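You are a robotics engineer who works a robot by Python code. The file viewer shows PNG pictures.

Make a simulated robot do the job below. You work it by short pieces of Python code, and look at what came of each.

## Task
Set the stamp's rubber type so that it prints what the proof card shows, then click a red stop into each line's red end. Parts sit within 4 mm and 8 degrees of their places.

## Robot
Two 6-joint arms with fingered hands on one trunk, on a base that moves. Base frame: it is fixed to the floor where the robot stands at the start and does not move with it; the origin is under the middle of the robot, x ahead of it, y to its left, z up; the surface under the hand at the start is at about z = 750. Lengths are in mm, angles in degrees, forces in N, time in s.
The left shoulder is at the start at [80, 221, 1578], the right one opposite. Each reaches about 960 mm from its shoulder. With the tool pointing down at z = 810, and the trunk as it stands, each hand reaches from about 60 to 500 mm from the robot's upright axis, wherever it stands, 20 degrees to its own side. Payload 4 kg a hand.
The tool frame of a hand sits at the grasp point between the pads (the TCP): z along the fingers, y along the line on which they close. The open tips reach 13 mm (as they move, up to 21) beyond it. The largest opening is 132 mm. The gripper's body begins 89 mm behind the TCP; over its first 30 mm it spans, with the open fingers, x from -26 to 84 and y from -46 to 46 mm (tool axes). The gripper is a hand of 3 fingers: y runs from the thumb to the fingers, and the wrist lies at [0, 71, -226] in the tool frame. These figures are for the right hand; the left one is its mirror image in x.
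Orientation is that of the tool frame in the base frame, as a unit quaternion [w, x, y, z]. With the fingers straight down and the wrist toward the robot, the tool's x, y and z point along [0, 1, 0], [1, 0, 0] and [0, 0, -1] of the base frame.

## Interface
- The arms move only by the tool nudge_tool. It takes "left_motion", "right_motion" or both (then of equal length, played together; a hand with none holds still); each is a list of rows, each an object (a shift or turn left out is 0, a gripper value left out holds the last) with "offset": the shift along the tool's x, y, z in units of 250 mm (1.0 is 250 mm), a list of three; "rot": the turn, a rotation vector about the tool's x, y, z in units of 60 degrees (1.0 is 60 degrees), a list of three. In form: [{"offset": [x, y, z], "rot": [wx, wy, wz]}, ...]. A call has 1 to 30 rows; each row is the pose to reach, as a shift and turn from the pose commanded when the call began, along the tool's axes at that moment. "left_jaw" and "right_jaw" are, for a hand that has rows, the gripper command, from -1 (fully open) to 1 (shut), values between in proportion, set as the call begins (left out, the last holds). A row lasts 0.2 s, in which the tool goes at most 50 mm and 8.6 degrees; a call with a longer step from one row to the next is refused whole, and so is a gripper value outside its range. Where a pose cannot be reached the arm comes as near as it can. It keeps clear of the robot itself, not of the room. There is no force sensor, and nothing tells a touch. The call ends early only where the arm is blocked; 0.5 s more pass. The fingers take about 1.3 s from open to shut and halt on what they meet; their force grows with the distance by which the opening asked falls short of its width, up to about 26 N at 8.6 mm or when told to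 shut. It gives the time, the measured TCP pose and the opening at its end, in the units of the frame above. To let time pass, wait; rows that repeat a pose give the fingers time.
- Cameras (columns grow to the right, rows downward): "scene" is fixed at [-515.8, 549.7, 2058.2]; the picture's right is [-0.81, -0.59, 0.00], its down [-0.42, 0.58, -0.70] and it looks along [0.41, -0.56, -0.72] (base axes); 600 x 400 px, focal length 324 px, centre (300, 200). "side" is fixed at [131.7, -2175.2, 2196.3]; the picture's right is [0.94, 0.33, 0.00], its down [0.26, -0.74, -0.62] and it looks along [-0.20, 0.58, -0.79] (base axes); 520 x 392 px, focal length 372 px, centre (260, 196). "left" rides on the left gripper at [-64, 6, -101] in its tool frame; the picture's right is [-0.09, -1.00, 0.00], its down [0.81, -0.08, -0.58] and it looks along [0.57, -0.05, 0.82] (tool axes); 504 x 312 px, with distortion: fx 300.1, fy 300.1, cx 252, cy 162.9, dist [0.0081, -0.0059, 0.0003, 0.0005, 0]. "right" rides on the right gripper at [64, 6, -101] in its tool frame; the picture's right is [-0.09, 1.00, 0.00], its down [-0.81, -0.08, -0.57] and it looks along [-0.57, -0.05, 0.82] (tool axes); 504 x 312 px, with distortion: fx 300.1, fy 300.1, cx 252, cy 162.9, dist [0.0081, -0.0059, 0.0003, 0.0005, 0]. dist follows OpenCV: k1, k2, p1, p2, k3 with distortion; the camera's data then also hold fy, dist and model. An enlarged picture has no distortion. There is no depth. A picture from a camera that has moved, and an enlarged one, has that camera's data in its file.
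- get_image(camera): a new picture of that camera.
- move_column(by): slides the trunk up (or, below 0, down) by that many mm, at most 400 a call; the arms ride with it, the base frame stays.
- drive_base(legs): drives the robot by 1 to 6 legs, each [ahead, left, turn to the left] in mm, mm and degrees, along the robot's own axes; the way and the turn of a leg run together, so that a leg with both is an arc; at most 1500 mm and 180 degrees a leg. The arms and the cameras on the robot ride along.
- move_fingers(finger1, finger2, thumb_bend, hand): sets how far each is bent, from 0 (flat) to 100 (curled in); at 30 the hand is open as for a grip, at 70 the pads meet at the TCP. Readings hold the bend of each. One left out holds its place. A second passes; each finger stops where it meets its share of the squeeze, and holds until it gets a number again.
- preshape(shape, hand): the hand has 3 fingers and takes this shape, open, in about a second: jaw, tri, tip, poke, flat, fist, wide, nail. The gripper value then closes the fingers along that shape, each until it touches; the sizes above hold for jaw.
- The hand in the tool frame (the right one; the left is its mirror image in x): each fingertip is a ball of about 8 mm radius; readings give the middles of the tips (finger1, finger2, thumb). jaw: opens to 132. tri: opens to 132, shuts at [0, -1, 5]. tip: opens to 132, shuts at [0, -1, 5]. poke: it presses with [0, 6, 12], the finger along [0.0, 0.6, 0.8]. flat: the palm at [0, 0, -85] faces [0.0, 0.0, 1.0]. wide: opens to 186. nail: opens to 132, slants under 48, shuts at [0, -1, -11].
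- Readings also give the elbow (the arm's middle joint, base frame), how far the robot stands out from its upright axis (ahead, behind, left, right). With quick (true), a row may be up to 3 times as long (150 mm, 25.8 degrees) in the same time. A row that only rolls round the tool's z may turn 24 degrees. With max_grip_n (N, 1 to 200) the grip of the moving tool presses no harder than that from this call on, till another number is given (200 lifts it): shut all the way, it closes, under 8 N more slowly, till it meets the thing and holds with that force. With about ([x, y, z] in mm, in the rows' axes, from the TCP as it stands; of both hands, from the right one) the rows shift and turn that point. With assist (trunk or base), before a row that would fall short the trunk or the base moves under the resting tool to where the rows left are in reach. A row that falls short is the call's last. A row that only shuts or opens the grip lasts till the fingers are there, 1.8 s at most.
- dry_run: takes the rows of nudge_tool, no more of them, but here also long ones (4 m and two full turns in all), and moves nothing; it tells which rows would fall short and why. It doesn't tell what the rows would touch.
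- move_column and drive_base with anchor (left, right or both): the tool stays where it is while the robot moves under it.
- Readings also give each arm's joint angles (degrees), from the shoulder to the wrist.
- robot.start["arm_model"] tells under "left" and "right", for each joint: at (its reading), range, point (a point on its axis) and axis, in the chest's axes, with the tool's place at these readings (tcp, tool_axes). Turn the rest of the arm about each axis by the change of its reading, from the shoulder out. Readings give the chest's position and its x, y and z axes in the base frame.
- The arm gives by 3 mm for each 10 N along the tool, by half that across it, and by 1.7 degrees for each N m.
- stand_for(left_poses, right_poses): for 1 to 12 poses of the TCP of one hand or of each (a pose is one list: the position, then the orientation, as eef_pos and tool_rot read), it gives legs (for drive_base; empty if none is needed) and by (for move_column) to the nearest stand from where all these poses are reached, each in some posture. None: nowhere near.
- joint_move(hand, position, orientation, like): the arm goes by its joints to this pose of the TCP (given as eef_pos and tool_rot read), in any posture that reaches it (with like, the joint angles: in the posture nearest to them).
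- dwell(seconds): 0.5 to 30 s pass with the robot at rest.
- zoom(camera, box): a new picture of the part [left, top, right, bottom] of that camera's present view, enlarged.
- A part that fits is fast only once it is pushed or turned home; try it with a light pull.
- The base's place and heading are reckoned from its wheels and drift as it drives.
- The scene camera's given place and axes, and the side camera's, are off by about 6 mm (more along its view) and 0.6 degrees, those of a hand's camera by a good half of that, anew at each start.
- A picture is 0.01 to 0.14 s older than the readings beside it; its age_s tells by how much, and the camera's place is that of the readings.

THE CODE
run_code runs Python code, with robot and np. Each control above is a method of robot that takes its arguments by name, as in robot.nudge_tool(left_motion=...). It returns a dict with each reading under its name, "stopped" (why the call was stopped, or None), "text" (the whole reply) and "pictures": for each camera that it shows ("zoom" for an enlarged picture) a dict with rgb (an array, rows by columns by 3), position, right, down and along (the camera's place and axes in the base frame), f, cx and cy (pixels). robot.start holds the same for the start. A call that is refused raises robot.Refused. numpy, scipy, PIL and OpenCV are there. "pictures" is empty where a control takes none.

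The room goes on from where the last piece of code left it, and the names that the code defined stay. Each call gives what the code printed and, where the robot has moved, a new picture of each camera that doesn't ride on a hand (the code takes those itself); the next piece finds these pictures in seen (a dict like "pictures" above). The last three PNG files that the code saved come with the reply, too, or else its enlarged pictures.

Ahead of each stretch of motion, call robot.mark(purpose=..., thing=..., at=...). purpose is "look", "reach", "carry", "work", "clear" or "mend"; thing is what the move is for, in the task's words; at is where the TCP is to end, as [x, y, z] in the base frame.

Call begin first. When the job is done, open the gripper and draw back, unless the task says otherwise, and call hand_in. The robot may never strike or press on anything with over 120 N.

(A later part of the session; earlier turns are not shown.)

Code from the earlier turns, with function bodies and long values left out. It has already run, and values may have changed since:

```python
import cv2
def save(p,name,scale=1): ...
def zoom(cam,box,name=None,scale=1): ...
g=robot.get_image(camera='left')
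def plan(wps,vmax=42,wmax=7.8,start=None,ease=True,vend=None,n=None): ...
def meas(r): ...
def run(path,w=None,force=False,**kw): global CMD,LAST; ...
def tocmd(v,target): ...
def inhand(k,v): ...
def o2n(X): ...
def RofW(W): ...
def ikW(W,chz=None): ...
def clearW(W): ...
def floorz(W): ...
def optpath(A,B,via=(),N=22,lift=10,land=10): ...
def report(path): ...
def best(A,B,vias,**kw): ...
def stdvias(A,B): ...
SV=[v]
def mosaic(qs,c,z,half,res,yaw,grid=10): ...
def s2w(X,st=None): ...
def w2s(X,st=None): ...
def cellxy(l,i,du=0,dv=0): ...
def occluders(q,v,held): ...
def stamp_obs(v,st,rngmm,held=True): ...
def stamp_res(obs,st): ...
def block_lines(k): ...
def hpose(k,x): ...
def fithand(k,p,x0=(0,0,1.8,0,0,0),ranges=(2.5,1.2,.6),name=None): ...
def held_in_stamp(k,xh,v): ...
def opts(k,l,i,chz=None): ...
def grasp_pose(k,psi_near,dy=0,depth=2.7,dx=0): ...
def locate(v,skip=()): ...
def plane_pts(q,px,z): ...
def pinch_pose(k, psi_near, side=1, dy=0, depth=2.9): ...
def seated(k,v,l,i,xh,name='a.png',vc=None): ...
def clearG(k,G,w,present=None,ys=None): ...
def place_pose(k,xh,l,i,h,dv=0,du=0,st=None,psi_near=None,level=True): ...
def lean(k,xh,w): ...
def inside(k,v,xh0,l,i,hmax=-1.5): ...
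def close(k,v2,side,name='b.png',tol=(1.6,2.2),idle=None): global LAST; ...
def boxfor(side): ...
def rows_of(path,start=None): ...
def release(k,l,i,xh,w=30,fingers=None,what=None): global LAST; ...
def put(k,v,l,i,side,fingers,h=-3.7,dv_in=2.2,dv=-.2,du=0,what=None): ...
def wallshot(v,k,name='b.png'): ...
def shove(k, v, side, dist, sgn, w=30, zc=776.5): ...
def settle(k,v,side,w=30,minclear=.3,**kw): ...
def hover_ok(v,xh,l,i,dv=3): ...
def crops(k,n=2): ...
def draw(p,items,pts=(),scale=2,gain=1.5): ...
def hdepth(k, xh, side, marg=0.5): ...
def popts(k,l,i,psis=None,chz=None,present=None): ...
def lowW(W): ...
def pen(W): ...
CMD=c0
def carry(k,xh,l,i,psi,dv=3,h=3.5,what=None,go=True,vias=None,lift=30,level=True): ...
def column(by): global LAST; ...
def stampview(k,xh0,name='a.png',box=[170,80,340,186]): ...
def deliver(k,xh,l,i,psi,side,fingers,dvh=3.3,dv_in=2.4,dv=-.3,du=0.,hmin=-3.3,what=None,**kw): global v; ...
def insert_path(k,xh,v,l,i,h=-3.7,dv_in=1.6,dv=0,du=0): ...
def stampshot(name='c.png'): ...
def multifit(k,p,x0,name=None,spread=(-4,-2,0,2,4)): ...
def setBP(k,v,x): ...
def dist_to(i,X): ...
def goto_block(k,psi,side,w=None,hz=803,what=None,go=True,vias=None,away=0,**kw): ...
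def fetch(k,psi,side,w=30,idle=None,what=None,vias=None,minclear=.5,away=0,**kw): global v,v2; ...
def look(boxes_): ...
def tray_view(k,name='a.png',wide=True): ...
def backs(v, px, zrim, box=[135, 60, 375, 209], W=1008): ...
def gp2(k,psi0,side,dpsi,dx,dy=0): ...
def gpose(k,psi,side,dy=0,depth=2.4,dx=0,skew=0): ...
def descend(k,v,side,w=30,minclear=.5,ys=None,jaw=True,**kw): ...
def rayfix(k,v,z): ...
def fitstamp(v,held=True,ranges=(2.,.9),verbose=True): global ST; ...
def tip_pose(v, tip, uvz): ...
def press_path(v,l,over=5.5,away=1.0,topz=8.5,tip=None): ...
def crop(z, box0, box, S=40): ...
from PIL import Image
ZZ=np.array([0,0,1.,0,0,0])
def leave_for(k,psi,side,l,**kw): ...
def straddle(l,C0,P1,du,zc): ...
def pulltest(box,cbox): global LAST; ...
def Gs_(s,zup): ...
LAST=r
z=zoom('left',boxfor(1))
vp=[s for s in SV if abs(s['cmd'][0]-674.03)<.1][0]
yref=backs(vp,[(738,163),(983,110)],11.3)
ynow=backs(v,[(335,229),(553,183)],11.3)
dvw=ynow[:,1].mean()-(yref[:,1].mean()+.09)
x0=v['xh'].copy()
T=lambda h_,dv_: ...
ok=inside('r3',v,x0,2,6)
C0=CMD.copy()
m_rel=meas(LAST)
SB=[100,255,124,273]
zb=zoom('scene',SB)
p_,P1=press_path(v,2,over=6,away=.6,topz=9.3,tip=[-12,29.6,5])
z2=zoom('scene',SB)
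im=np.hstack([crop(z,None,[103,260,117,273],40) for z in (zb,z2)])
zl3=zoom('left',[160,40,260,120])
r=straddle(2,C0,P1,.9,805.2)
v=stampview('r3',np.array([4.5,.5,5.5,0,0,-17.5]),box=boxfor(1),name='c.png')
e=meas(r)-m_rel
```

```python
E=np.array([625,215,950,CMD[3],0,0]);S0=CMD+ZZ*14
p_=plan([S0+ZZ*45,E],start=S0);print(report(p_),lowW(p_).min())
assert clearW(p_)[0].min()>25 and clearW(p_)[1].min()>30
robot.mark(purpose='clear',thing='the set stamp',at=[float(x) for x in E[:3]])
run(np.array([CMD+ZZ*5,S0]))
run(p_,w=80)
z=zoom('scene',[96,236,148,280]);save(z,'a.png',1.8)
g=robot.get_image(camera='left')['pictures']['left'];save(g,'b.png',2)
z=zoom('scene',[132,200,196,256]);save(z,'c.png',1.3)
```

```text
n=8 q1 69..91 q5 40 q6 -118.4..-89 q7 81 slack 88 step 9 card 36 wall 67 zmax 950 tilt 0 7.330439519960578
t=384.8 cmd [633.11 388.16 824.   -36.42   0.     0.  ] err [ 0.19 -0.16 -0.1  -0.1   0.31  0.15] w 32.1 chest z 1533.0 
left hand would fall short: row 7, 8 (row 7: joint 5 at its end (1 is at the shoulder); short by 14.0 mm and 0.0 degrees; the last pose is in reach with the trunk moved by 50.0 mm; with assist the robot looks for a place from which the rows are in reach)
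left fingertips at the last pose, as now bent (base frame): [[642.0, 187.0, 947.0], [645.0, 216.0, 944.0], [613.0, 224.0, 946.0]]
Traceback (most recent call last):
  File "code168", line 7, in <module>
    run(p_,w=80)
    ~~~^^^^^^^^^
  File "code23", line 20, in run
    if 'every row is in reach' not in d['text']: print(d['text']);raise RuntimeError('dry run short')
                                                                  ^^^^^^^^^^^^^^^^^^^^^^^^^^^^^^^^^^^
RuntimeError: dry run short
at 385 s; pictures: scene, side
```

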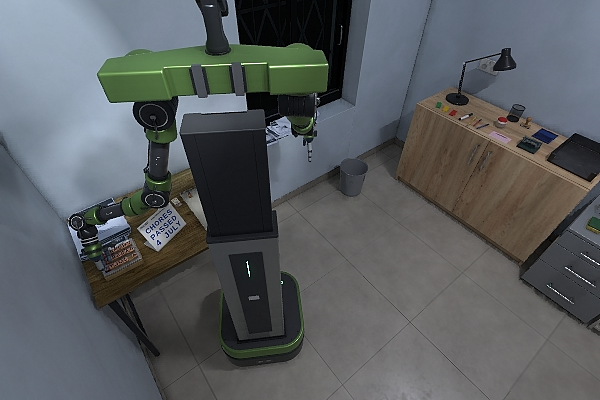

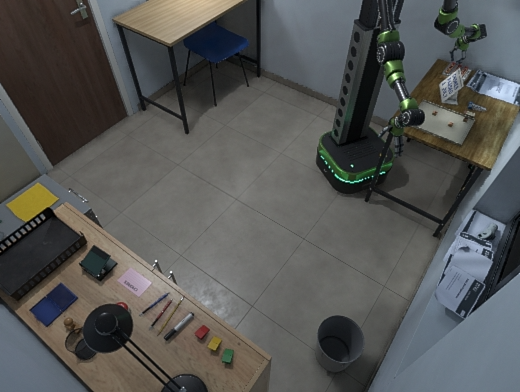

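```python
E=np.array([625,225,945,-62,0,0])
p_=plan([CMD+ZZ*45+[0,0,0,-3,0,0],E]);print(report(p_),lowW(p_).min())
assert clearW(p_)[0].min()>25 and clearW(p_)[1].min()>30 and ikW(p_)[:,4].min()>-113
robot.mark(purpose='clear',thing='the set stamp',at=[float(x) for x in E[:3]])
run(p_,w=80)
z=zoom('scene',[96,236,148,280]);save(z,'a.png',1.8)
g=robot.get_image(camera='left')['pictures']['left'];save(g,'b.png',2)
z=zoom('scene',[132,200,196,256]);save(z,'c.png',1.3)
```

```text
n=8 q1 69..91 q5 41 q6 -101.6..-88 q7 91 slack 88 step 10 card 38 wall 68 zmax 945 tilt 0 6.442278786856377
t=386.9 cmd [625. 225. 945. -62.   0.   0.] err [ 1.    1.3   0.9   0.13  0.14 -0.08] w 80.1 chest z 1532.9
at 387 s; pictures: scene, side, a.png, b.png, c.png
```

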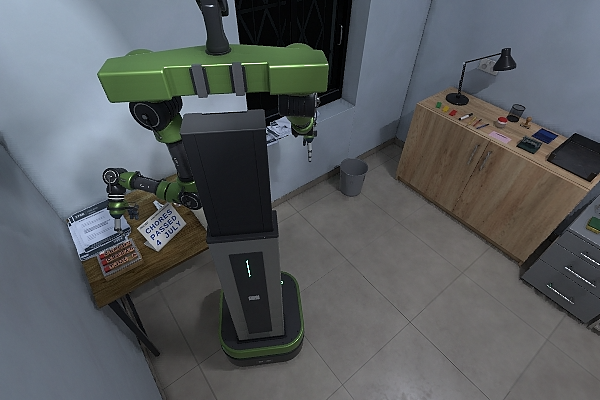

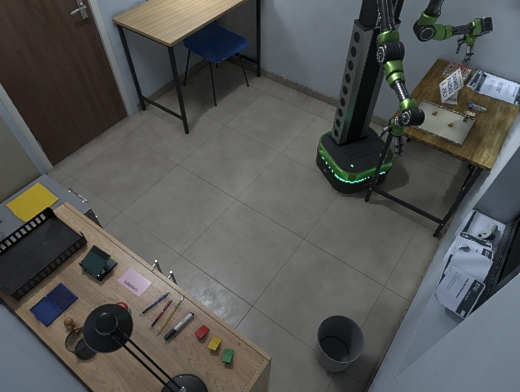

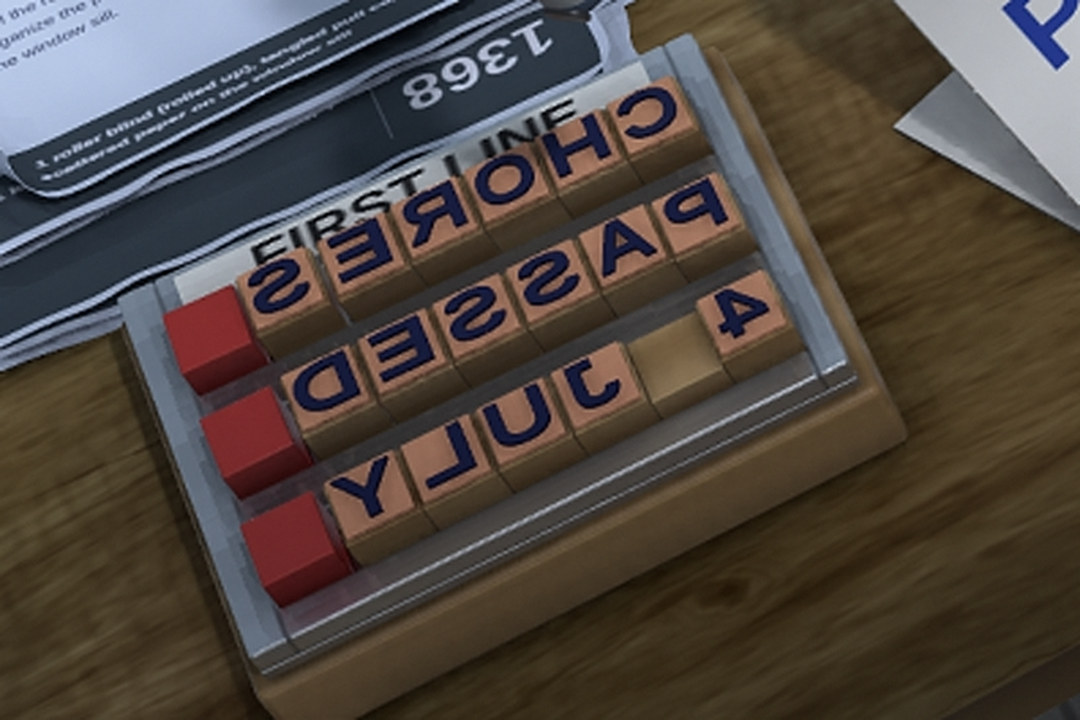

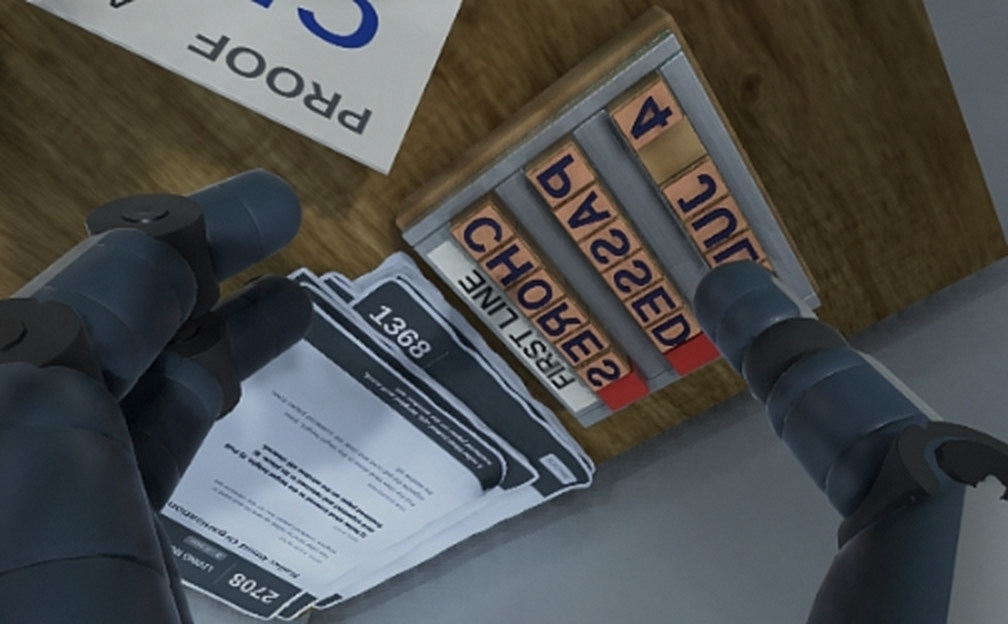

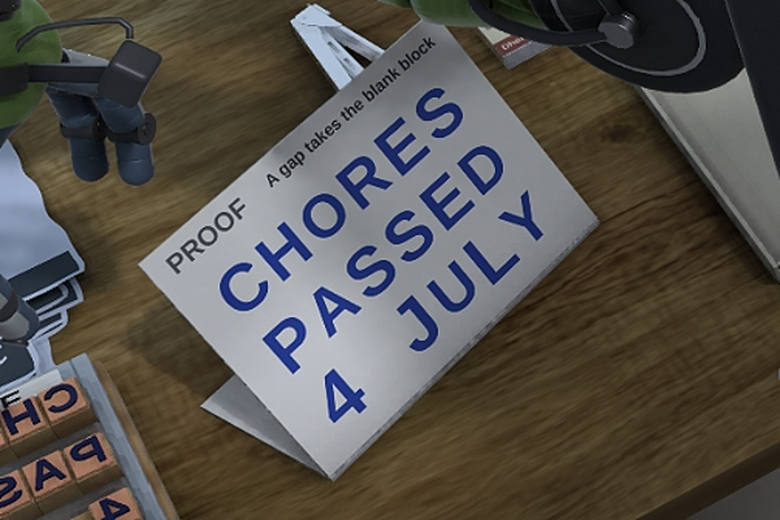

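```python
def rect(p,zq=12.5,S=6):
    us=np.arange(70,-70,-1/S);vs=np.arange(-85,85,1/S);Vv,Uu=np.meshgrid(vs,us)
    X=s2w(np.c_[Uu.ravel(),Vv.ravel(),np.full(Uu.size,zq)]);d=X-np.array(p['position']);zc=d@np.array(p['along'])
    x=p['cx']+p['f']*(d@np.array(p['right']))/zc-.5;y=p['cy']+p['f']*(d@np.array(p['down']))/zc-.5
    return cv2.remap(p['rgb'],x.reshape(Uu.shape).astype('f4'),y.reshape(Uu.shape).astype('f4'),cv2.INTER_CUBIC)
z=zoom('scene',[94,234,150,282]);Image.fromarray(np.clip(rect(z)*1.5,0,255).astype(np.uint8)).save('a.png')
z=zoom('left',[205,20,405,215]);Image.fromarray(np.clip(rect(z)*1.3,0,255).astype(np.uint8)).save('b.png')
z=zoom('side',[405,55,505,150]);save(z,'c.png',1.8)
```

```text
at 387 s; pictures: a.png, b.png, c.png
```

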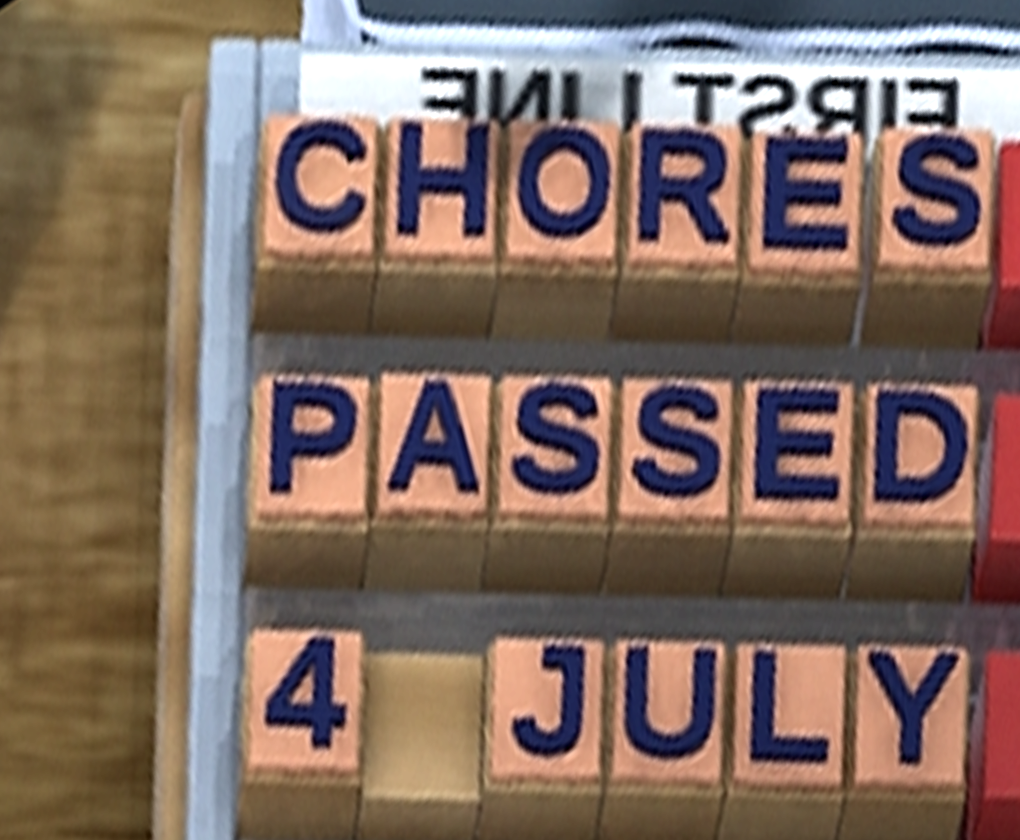

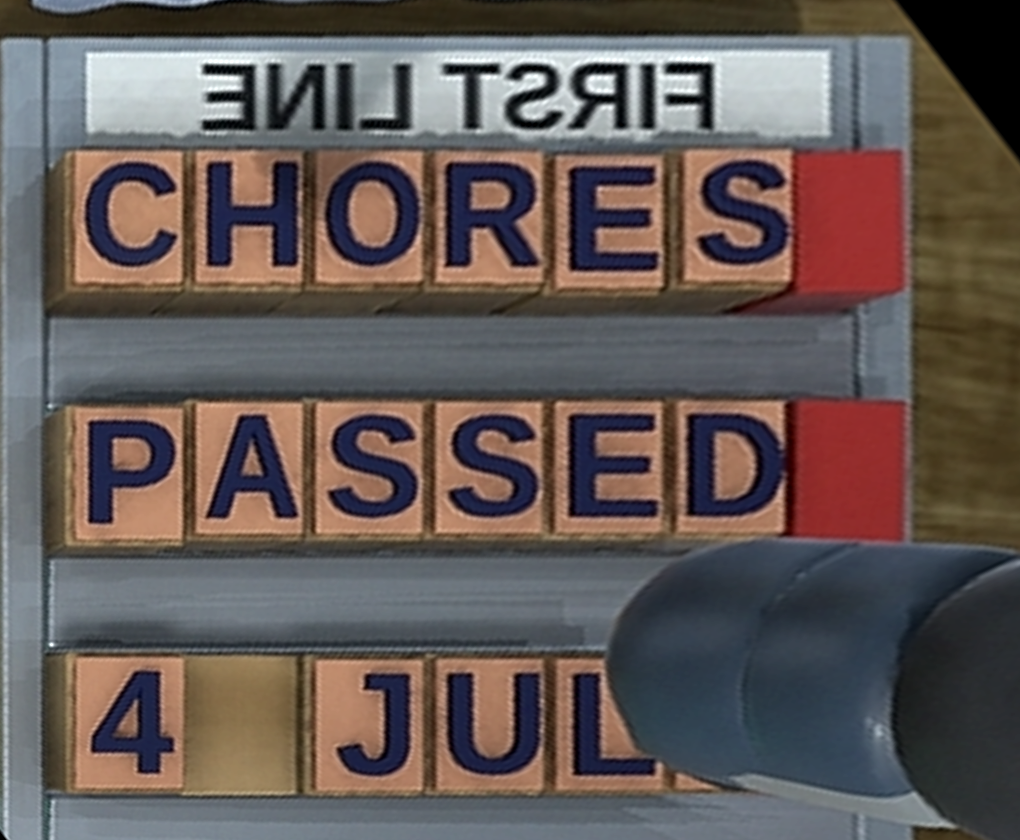

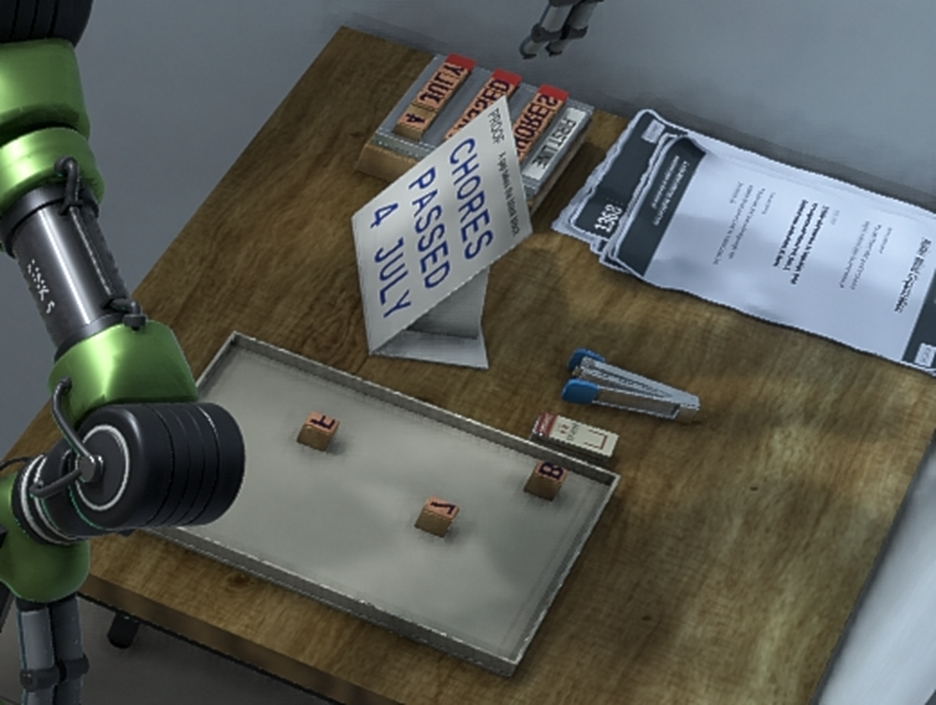

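Request:
hand_in()

```text
Handed in.
```

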